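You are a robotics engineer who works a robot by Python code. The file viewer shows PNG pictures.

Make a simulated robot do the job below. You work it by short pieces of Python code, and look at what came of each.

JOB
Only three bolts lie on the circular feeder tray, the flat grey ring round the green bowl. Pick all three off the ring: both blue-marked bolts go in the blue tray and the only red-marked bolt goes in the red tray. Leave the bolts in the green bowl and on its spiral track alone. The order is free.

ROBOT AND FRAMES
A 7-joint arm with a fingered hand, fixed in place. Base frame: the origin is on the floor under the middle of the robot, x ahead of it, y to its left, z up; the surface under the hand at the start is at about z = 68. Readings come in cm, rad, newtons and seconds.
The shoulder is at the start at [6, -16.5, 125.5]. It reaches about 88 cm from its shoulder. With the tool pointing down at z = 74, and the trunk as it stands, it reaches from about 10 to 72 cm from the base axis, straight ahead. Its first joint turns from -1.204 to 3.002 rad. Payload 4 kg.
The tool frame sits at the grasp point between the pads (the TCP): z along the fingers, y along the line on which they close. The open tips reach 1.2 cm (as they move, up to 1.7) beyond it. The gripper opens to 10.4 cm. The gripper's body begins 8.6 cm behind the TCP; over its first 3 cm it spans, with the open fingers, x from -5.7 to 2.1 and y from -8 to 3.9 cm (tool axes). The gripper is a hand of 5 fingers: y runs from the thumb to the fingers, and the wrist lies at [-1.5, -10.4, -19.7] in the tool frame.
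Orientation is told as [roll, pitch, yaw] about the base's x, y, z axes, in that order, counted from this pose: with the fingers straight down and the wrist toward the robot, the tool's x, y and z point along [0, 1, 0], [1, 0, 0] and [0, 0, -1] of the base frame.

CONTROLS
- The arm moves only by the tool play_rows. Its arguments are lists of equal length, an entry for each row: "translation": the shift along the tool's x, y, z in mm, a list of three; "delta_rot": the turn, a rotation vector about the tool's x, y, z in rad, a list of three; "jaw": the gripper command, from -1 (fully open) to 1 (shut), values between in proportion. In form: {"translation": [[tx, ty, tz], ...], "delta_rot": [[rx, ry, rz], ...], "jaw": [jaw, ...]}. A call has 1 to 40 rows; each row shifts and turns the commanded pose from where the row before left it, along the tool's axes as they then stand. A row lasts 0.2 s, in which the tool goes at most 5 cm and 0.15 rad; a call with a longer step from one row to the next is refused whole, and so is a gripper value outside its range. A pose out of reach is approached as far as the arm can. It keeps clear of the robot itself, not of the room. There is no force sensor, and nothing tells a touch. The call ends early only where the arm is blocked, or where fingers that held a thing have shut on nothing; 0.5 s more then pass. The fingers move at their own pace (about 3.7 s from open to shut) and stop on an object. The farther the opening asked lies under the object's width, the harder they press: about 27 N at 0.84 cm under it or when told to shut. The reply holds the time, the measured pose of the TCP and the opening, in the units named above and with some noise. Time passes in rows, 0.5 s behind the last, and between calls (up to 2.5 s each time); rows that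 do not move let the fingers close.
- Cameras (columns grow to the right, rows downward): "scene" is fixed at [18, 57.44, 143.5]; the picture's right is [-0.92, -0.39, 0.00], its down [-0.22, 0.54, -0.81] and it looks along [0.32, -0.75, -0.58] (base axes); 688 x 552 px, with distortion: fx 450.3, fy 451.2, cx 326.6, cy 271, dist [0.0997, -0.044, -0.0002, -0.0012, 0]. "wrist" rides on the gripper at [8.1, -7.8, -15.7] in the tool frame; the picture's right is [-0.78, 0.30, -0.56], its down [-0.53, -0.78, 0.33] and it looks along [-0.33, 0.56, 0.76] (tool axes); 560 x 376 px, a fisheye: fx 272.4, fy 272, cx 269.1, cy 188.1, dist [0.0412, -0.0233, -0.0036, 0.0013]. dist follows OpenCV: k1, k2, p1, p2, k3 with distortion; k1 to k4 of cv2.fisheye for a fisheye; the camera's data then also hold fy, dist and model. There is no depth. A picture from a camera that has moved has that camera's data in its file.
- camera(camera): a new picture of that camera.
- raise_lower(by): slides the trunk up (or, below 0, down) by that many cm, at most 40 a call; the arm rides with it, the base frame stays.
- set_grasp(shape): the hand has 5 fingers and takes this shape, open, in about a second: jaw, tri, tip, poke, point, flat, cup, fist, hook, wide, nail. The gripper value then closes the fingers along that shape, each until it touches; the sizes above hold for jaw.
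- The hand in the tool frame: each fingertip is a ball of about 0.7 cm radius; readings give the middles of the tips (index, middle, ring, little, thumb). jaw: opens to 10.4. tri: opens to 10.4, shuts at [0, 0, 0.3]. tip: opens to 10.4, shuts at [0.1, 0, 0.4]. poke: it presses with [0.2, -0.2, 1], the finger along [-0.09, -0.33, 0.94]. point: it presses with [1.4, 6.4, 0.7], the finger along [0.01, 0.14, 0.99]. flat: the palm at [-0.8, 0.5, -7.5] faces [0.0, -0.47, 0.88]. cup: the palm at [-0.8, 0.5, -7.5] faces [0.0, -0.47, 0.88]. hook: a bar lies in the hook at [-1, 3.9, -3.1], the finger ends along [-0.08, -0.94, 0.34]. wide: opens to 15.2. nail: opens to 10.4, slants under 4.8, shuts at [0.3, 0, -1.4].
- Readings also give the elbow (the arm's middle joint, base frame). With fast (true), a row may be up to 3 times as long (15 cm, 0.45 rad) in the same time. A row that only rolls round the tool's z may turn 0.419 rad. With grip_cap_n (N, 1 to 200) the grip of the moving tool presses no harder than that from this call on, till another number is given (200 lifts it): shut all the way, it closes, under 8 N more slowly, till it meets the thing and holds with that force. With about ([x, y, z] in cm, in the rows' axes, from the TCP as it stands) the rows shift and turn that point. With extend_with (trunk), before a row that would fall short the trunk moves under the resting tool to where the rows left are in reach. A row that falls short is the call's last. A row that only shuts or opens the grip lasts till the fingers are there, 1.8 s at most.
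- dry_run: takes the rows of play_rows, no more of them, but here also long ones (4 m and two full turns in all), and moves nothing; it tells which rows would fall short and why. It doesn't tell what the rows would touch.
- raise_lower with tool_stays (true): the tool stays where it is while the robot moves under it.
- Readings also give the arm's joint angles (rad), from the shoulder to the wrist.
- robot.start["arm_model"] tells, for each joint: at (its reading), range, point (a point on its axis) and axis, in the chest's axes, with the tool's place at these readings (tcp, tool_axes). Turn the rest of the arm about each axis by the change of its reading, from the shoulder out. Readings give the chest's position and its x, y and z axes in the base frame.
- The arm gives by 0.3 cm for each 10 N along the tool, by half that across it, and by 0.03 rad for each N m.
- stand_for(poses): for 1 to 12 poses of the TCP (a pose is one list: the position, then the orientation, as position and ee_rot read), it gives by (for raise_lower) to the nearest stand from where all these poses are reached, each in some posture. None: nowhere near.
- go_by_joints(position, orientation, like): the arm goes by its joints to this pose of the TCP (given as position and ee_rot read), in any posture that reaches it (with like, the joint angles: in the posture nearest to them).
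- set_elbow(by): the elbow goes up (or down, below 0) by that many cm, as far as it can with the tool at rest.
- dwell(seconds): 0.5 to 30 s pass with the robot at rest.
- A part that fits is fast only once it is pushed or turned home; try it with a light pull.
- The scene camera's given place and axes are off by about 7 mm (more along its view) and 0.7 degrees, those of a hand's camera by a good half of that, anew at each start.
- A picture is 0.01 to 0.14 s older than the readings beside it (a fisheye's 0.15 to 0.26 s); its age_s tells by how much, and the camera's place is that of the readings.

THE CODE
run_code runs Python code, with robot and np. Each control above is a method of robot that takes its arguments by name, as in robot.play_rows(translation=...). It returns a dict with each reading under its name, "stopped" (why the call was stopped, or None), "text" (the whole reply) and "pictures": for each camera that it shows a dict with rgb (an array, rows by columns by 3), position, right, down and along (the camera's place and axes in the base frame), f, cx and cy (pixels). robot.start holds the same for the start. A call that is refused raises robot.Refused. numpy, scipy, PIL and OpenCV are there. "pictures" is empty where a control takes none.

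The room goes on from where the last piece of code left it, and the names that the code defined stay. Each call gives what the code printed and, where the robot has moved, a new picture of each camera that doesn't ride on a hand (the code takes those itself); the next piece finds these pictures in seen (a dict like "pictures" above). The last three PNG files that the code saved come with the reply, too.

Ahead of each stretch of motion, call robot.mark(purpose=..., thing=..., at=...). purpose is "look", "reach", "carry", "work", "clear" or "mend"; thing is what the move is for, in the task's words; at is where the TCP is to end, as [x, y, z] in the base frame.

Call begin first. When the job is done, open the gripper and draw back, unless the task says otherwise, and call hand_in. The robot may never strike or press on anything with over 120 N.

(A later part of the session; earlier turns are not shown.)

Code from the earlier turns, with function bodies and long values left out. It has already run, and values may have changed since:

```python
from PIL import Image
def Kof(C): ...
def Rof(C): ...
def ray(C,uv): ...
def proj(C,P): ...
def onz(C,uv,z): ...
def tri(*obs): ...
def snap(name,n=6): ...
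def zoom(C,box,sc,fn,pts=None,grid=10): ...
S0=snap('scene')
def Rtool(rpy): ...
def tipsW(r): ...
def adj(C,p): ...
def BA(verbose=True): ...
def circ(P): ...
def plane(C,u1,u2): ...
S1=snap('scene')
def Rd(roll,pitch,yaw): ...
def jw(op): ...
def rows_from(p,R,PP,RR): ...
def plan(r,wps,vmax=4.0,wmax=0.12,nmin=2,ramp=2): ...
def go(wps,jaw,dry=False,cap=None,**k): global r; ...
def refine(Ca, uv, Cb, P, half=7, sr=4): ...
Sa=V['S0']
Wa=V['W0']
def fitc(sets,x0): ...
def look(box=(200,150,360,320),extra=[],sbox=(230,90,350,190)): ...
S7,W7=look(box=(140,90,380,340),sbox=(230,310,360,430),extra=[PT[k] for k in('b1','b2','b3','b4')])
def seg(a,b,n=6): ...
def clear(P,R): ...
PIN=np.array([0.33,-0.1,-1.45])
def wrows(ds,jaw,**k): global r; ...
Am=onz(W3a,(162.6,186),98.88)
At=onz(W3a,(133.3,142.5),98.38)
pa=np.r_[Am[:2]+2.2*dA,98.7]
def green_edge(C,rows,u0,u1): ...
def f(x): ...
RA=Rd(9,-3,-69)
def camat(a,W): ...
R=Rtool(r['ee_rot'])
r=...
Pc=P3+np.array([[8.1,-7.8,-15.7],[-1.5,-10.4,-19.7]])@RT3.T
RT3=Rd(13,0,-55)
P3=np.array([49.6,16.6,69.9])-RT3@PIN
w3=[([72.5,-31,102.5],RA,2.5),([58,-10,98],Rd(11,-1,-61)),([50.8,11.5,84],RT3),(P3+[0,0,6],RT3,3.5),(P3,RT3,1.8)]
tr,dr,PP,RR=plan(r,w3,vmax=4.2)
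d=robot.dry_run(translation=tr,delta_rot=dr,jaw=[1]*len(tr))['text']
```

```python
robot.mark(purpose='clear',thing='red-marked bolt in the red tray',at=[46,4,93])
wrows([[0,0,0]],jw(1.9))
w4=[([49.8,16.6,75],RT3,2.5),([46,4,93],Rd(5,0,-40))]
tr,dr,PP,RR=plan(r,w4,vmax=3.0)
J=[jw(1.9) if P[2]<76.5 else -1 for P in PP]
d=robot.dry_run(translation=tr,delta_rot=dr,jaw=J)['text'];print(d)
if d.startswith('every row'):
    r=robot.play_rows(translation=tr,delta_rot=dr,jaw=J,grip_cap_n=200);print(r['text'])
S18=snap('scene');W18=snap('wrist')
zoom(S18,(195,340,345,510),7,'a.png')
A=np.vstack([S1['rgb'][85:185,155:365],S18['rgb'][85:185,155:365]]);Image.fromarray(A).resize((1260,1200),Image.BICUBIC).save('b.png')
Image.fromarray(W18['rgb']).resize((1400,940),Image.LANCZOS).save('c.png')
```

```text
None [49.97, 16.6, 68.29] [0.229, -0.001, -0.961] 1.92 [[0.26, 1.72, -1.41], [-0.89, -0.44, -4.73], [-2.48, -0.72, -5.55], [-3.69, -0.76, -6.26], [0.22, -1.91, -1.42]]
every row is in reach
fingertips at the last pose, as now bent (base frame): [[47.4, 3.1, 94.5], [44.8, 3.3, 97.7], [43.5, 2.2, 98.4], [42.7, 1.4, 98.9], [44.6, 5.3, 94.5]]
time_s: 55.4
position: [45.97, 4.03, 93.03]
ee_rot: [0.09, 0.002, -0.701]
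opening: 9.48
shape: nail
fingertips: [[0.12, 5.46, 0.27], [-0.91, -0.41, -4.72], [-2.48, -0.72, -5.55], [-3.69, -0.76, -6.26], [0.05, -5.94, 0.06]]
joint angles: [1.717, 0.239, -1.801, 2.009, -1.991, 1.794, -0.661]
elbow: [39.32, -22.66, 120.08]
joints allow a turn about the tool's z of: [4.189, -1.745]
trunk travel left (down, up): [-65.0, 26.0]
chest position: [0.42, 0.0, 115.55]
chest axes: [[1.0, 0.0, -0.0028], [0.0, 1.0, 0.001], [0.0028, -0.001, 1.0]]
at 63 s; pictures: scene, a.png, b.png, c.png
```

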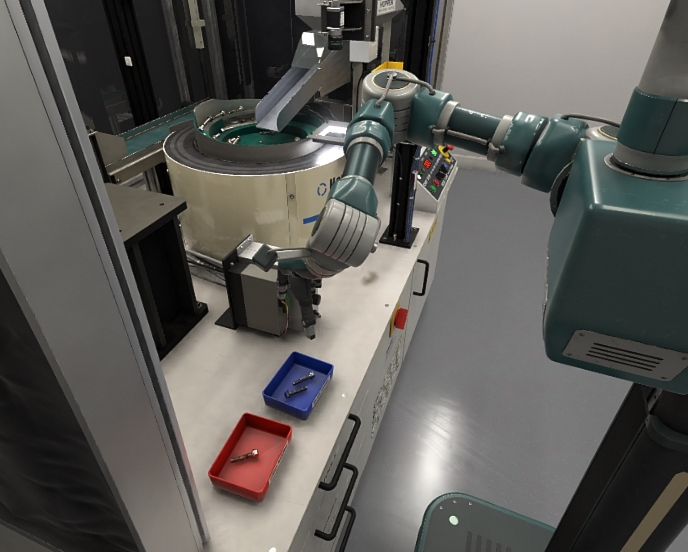

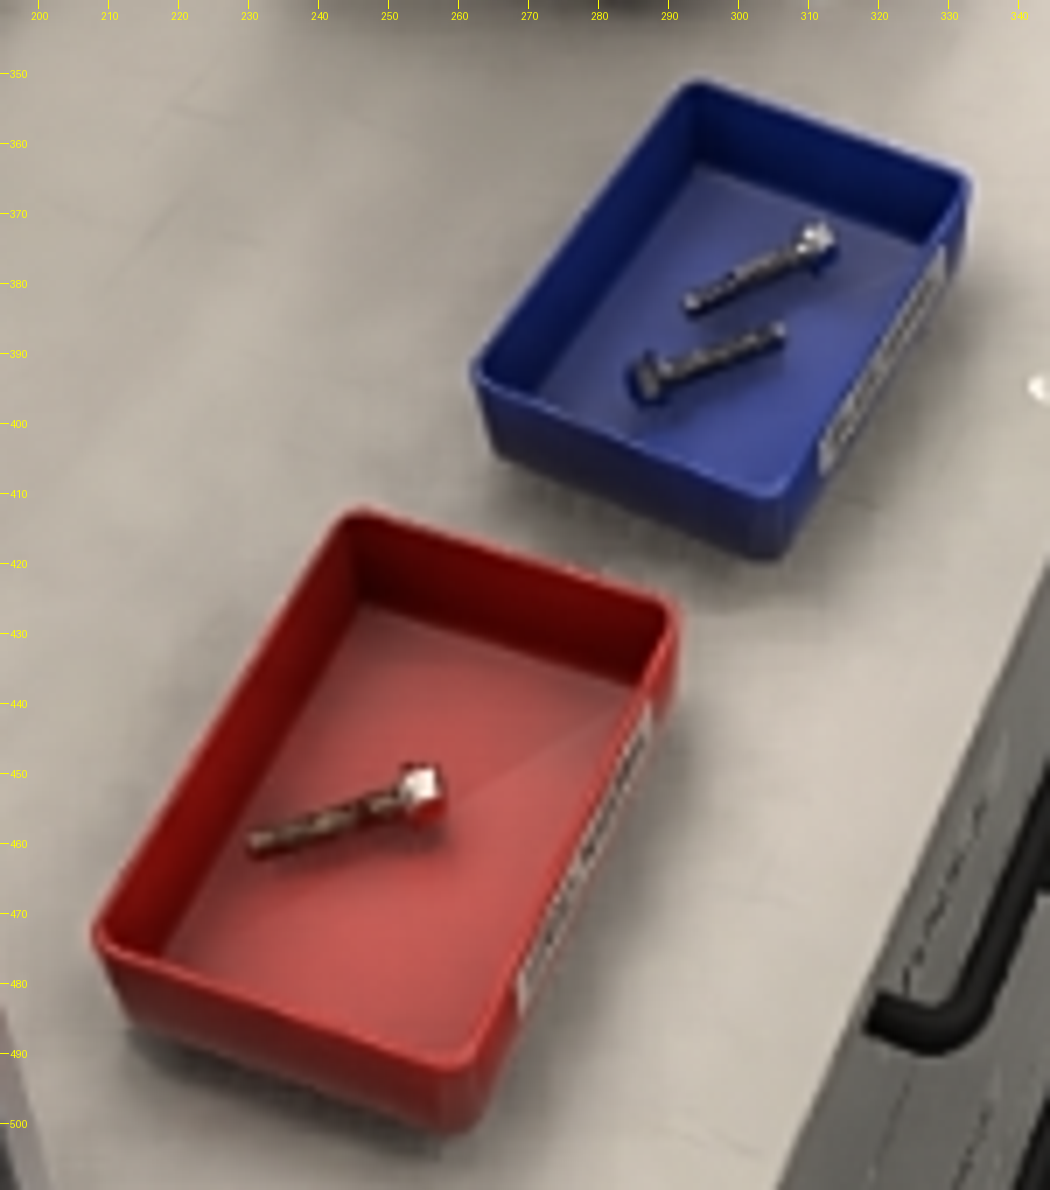

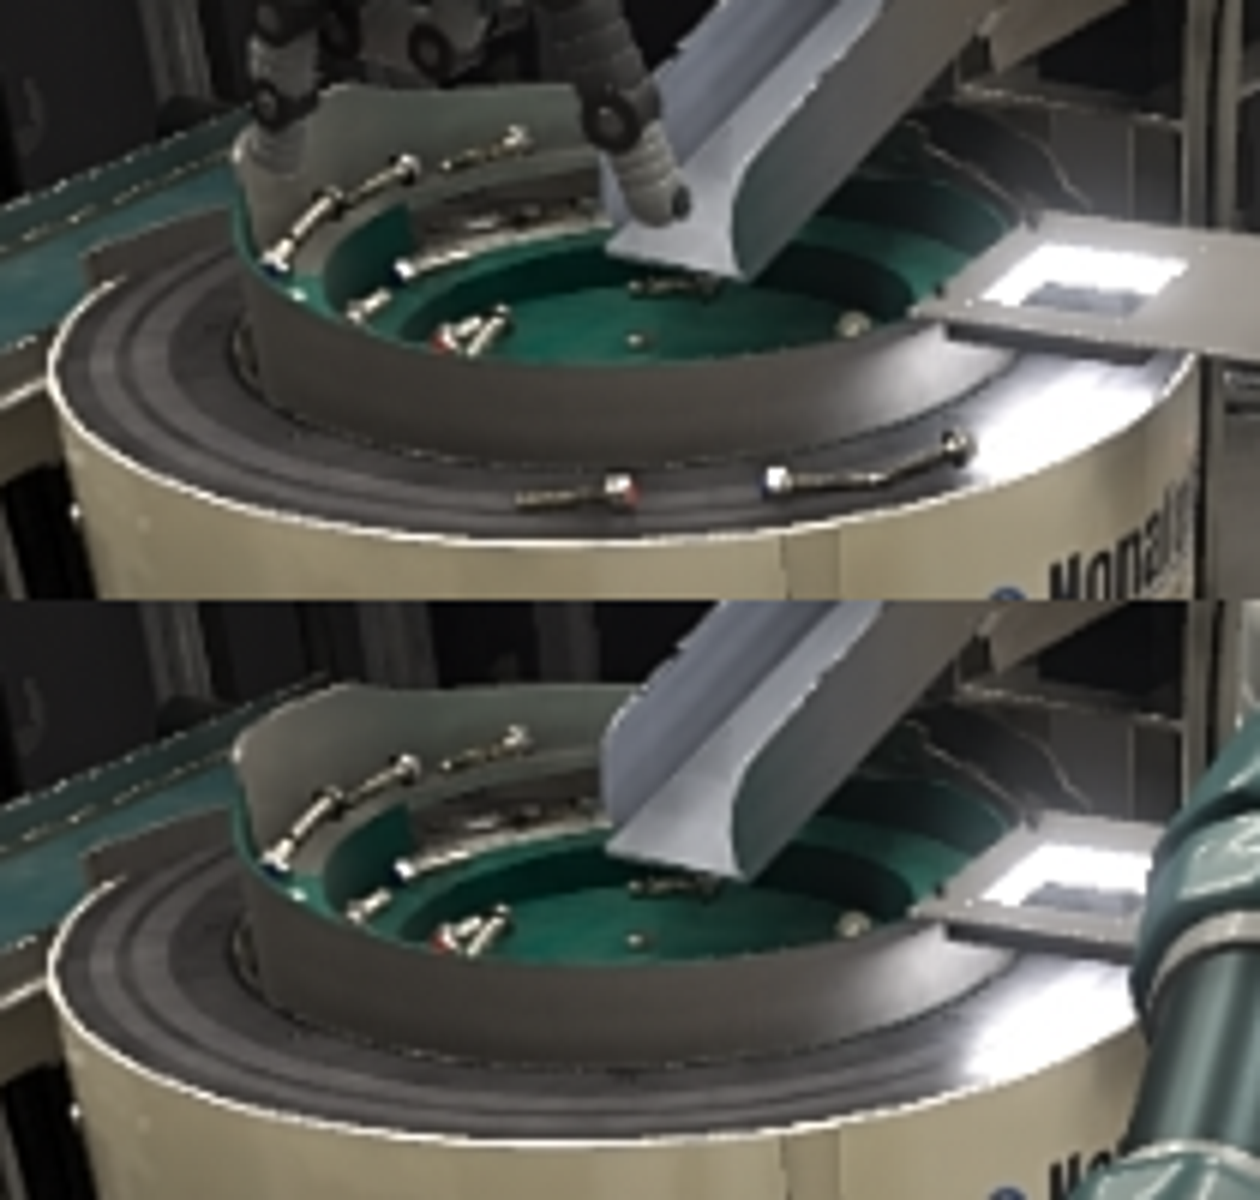

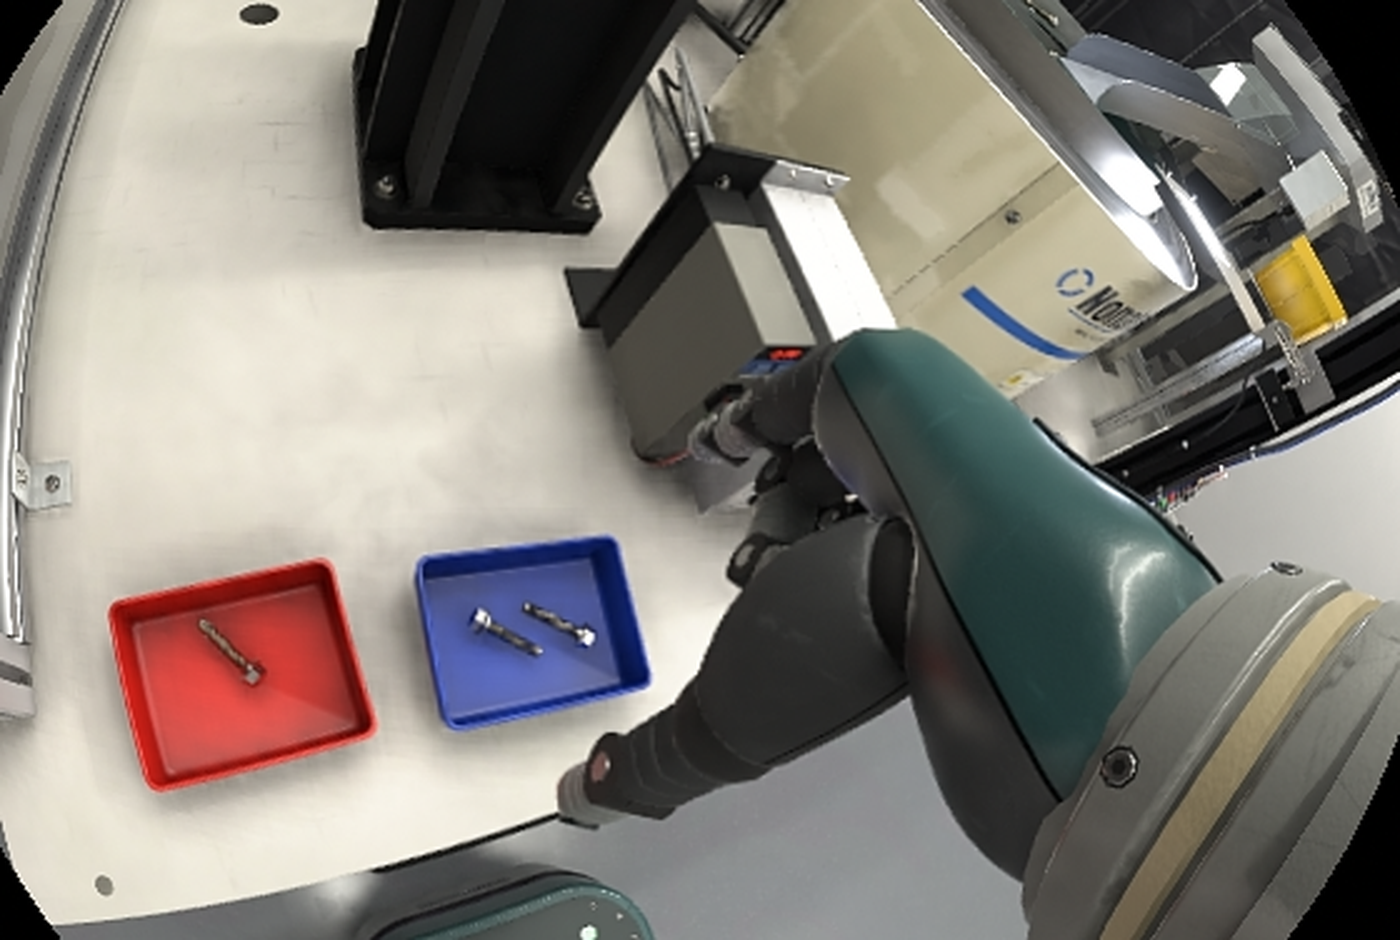

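Request:
hand_in()

```text
Handed in.
```

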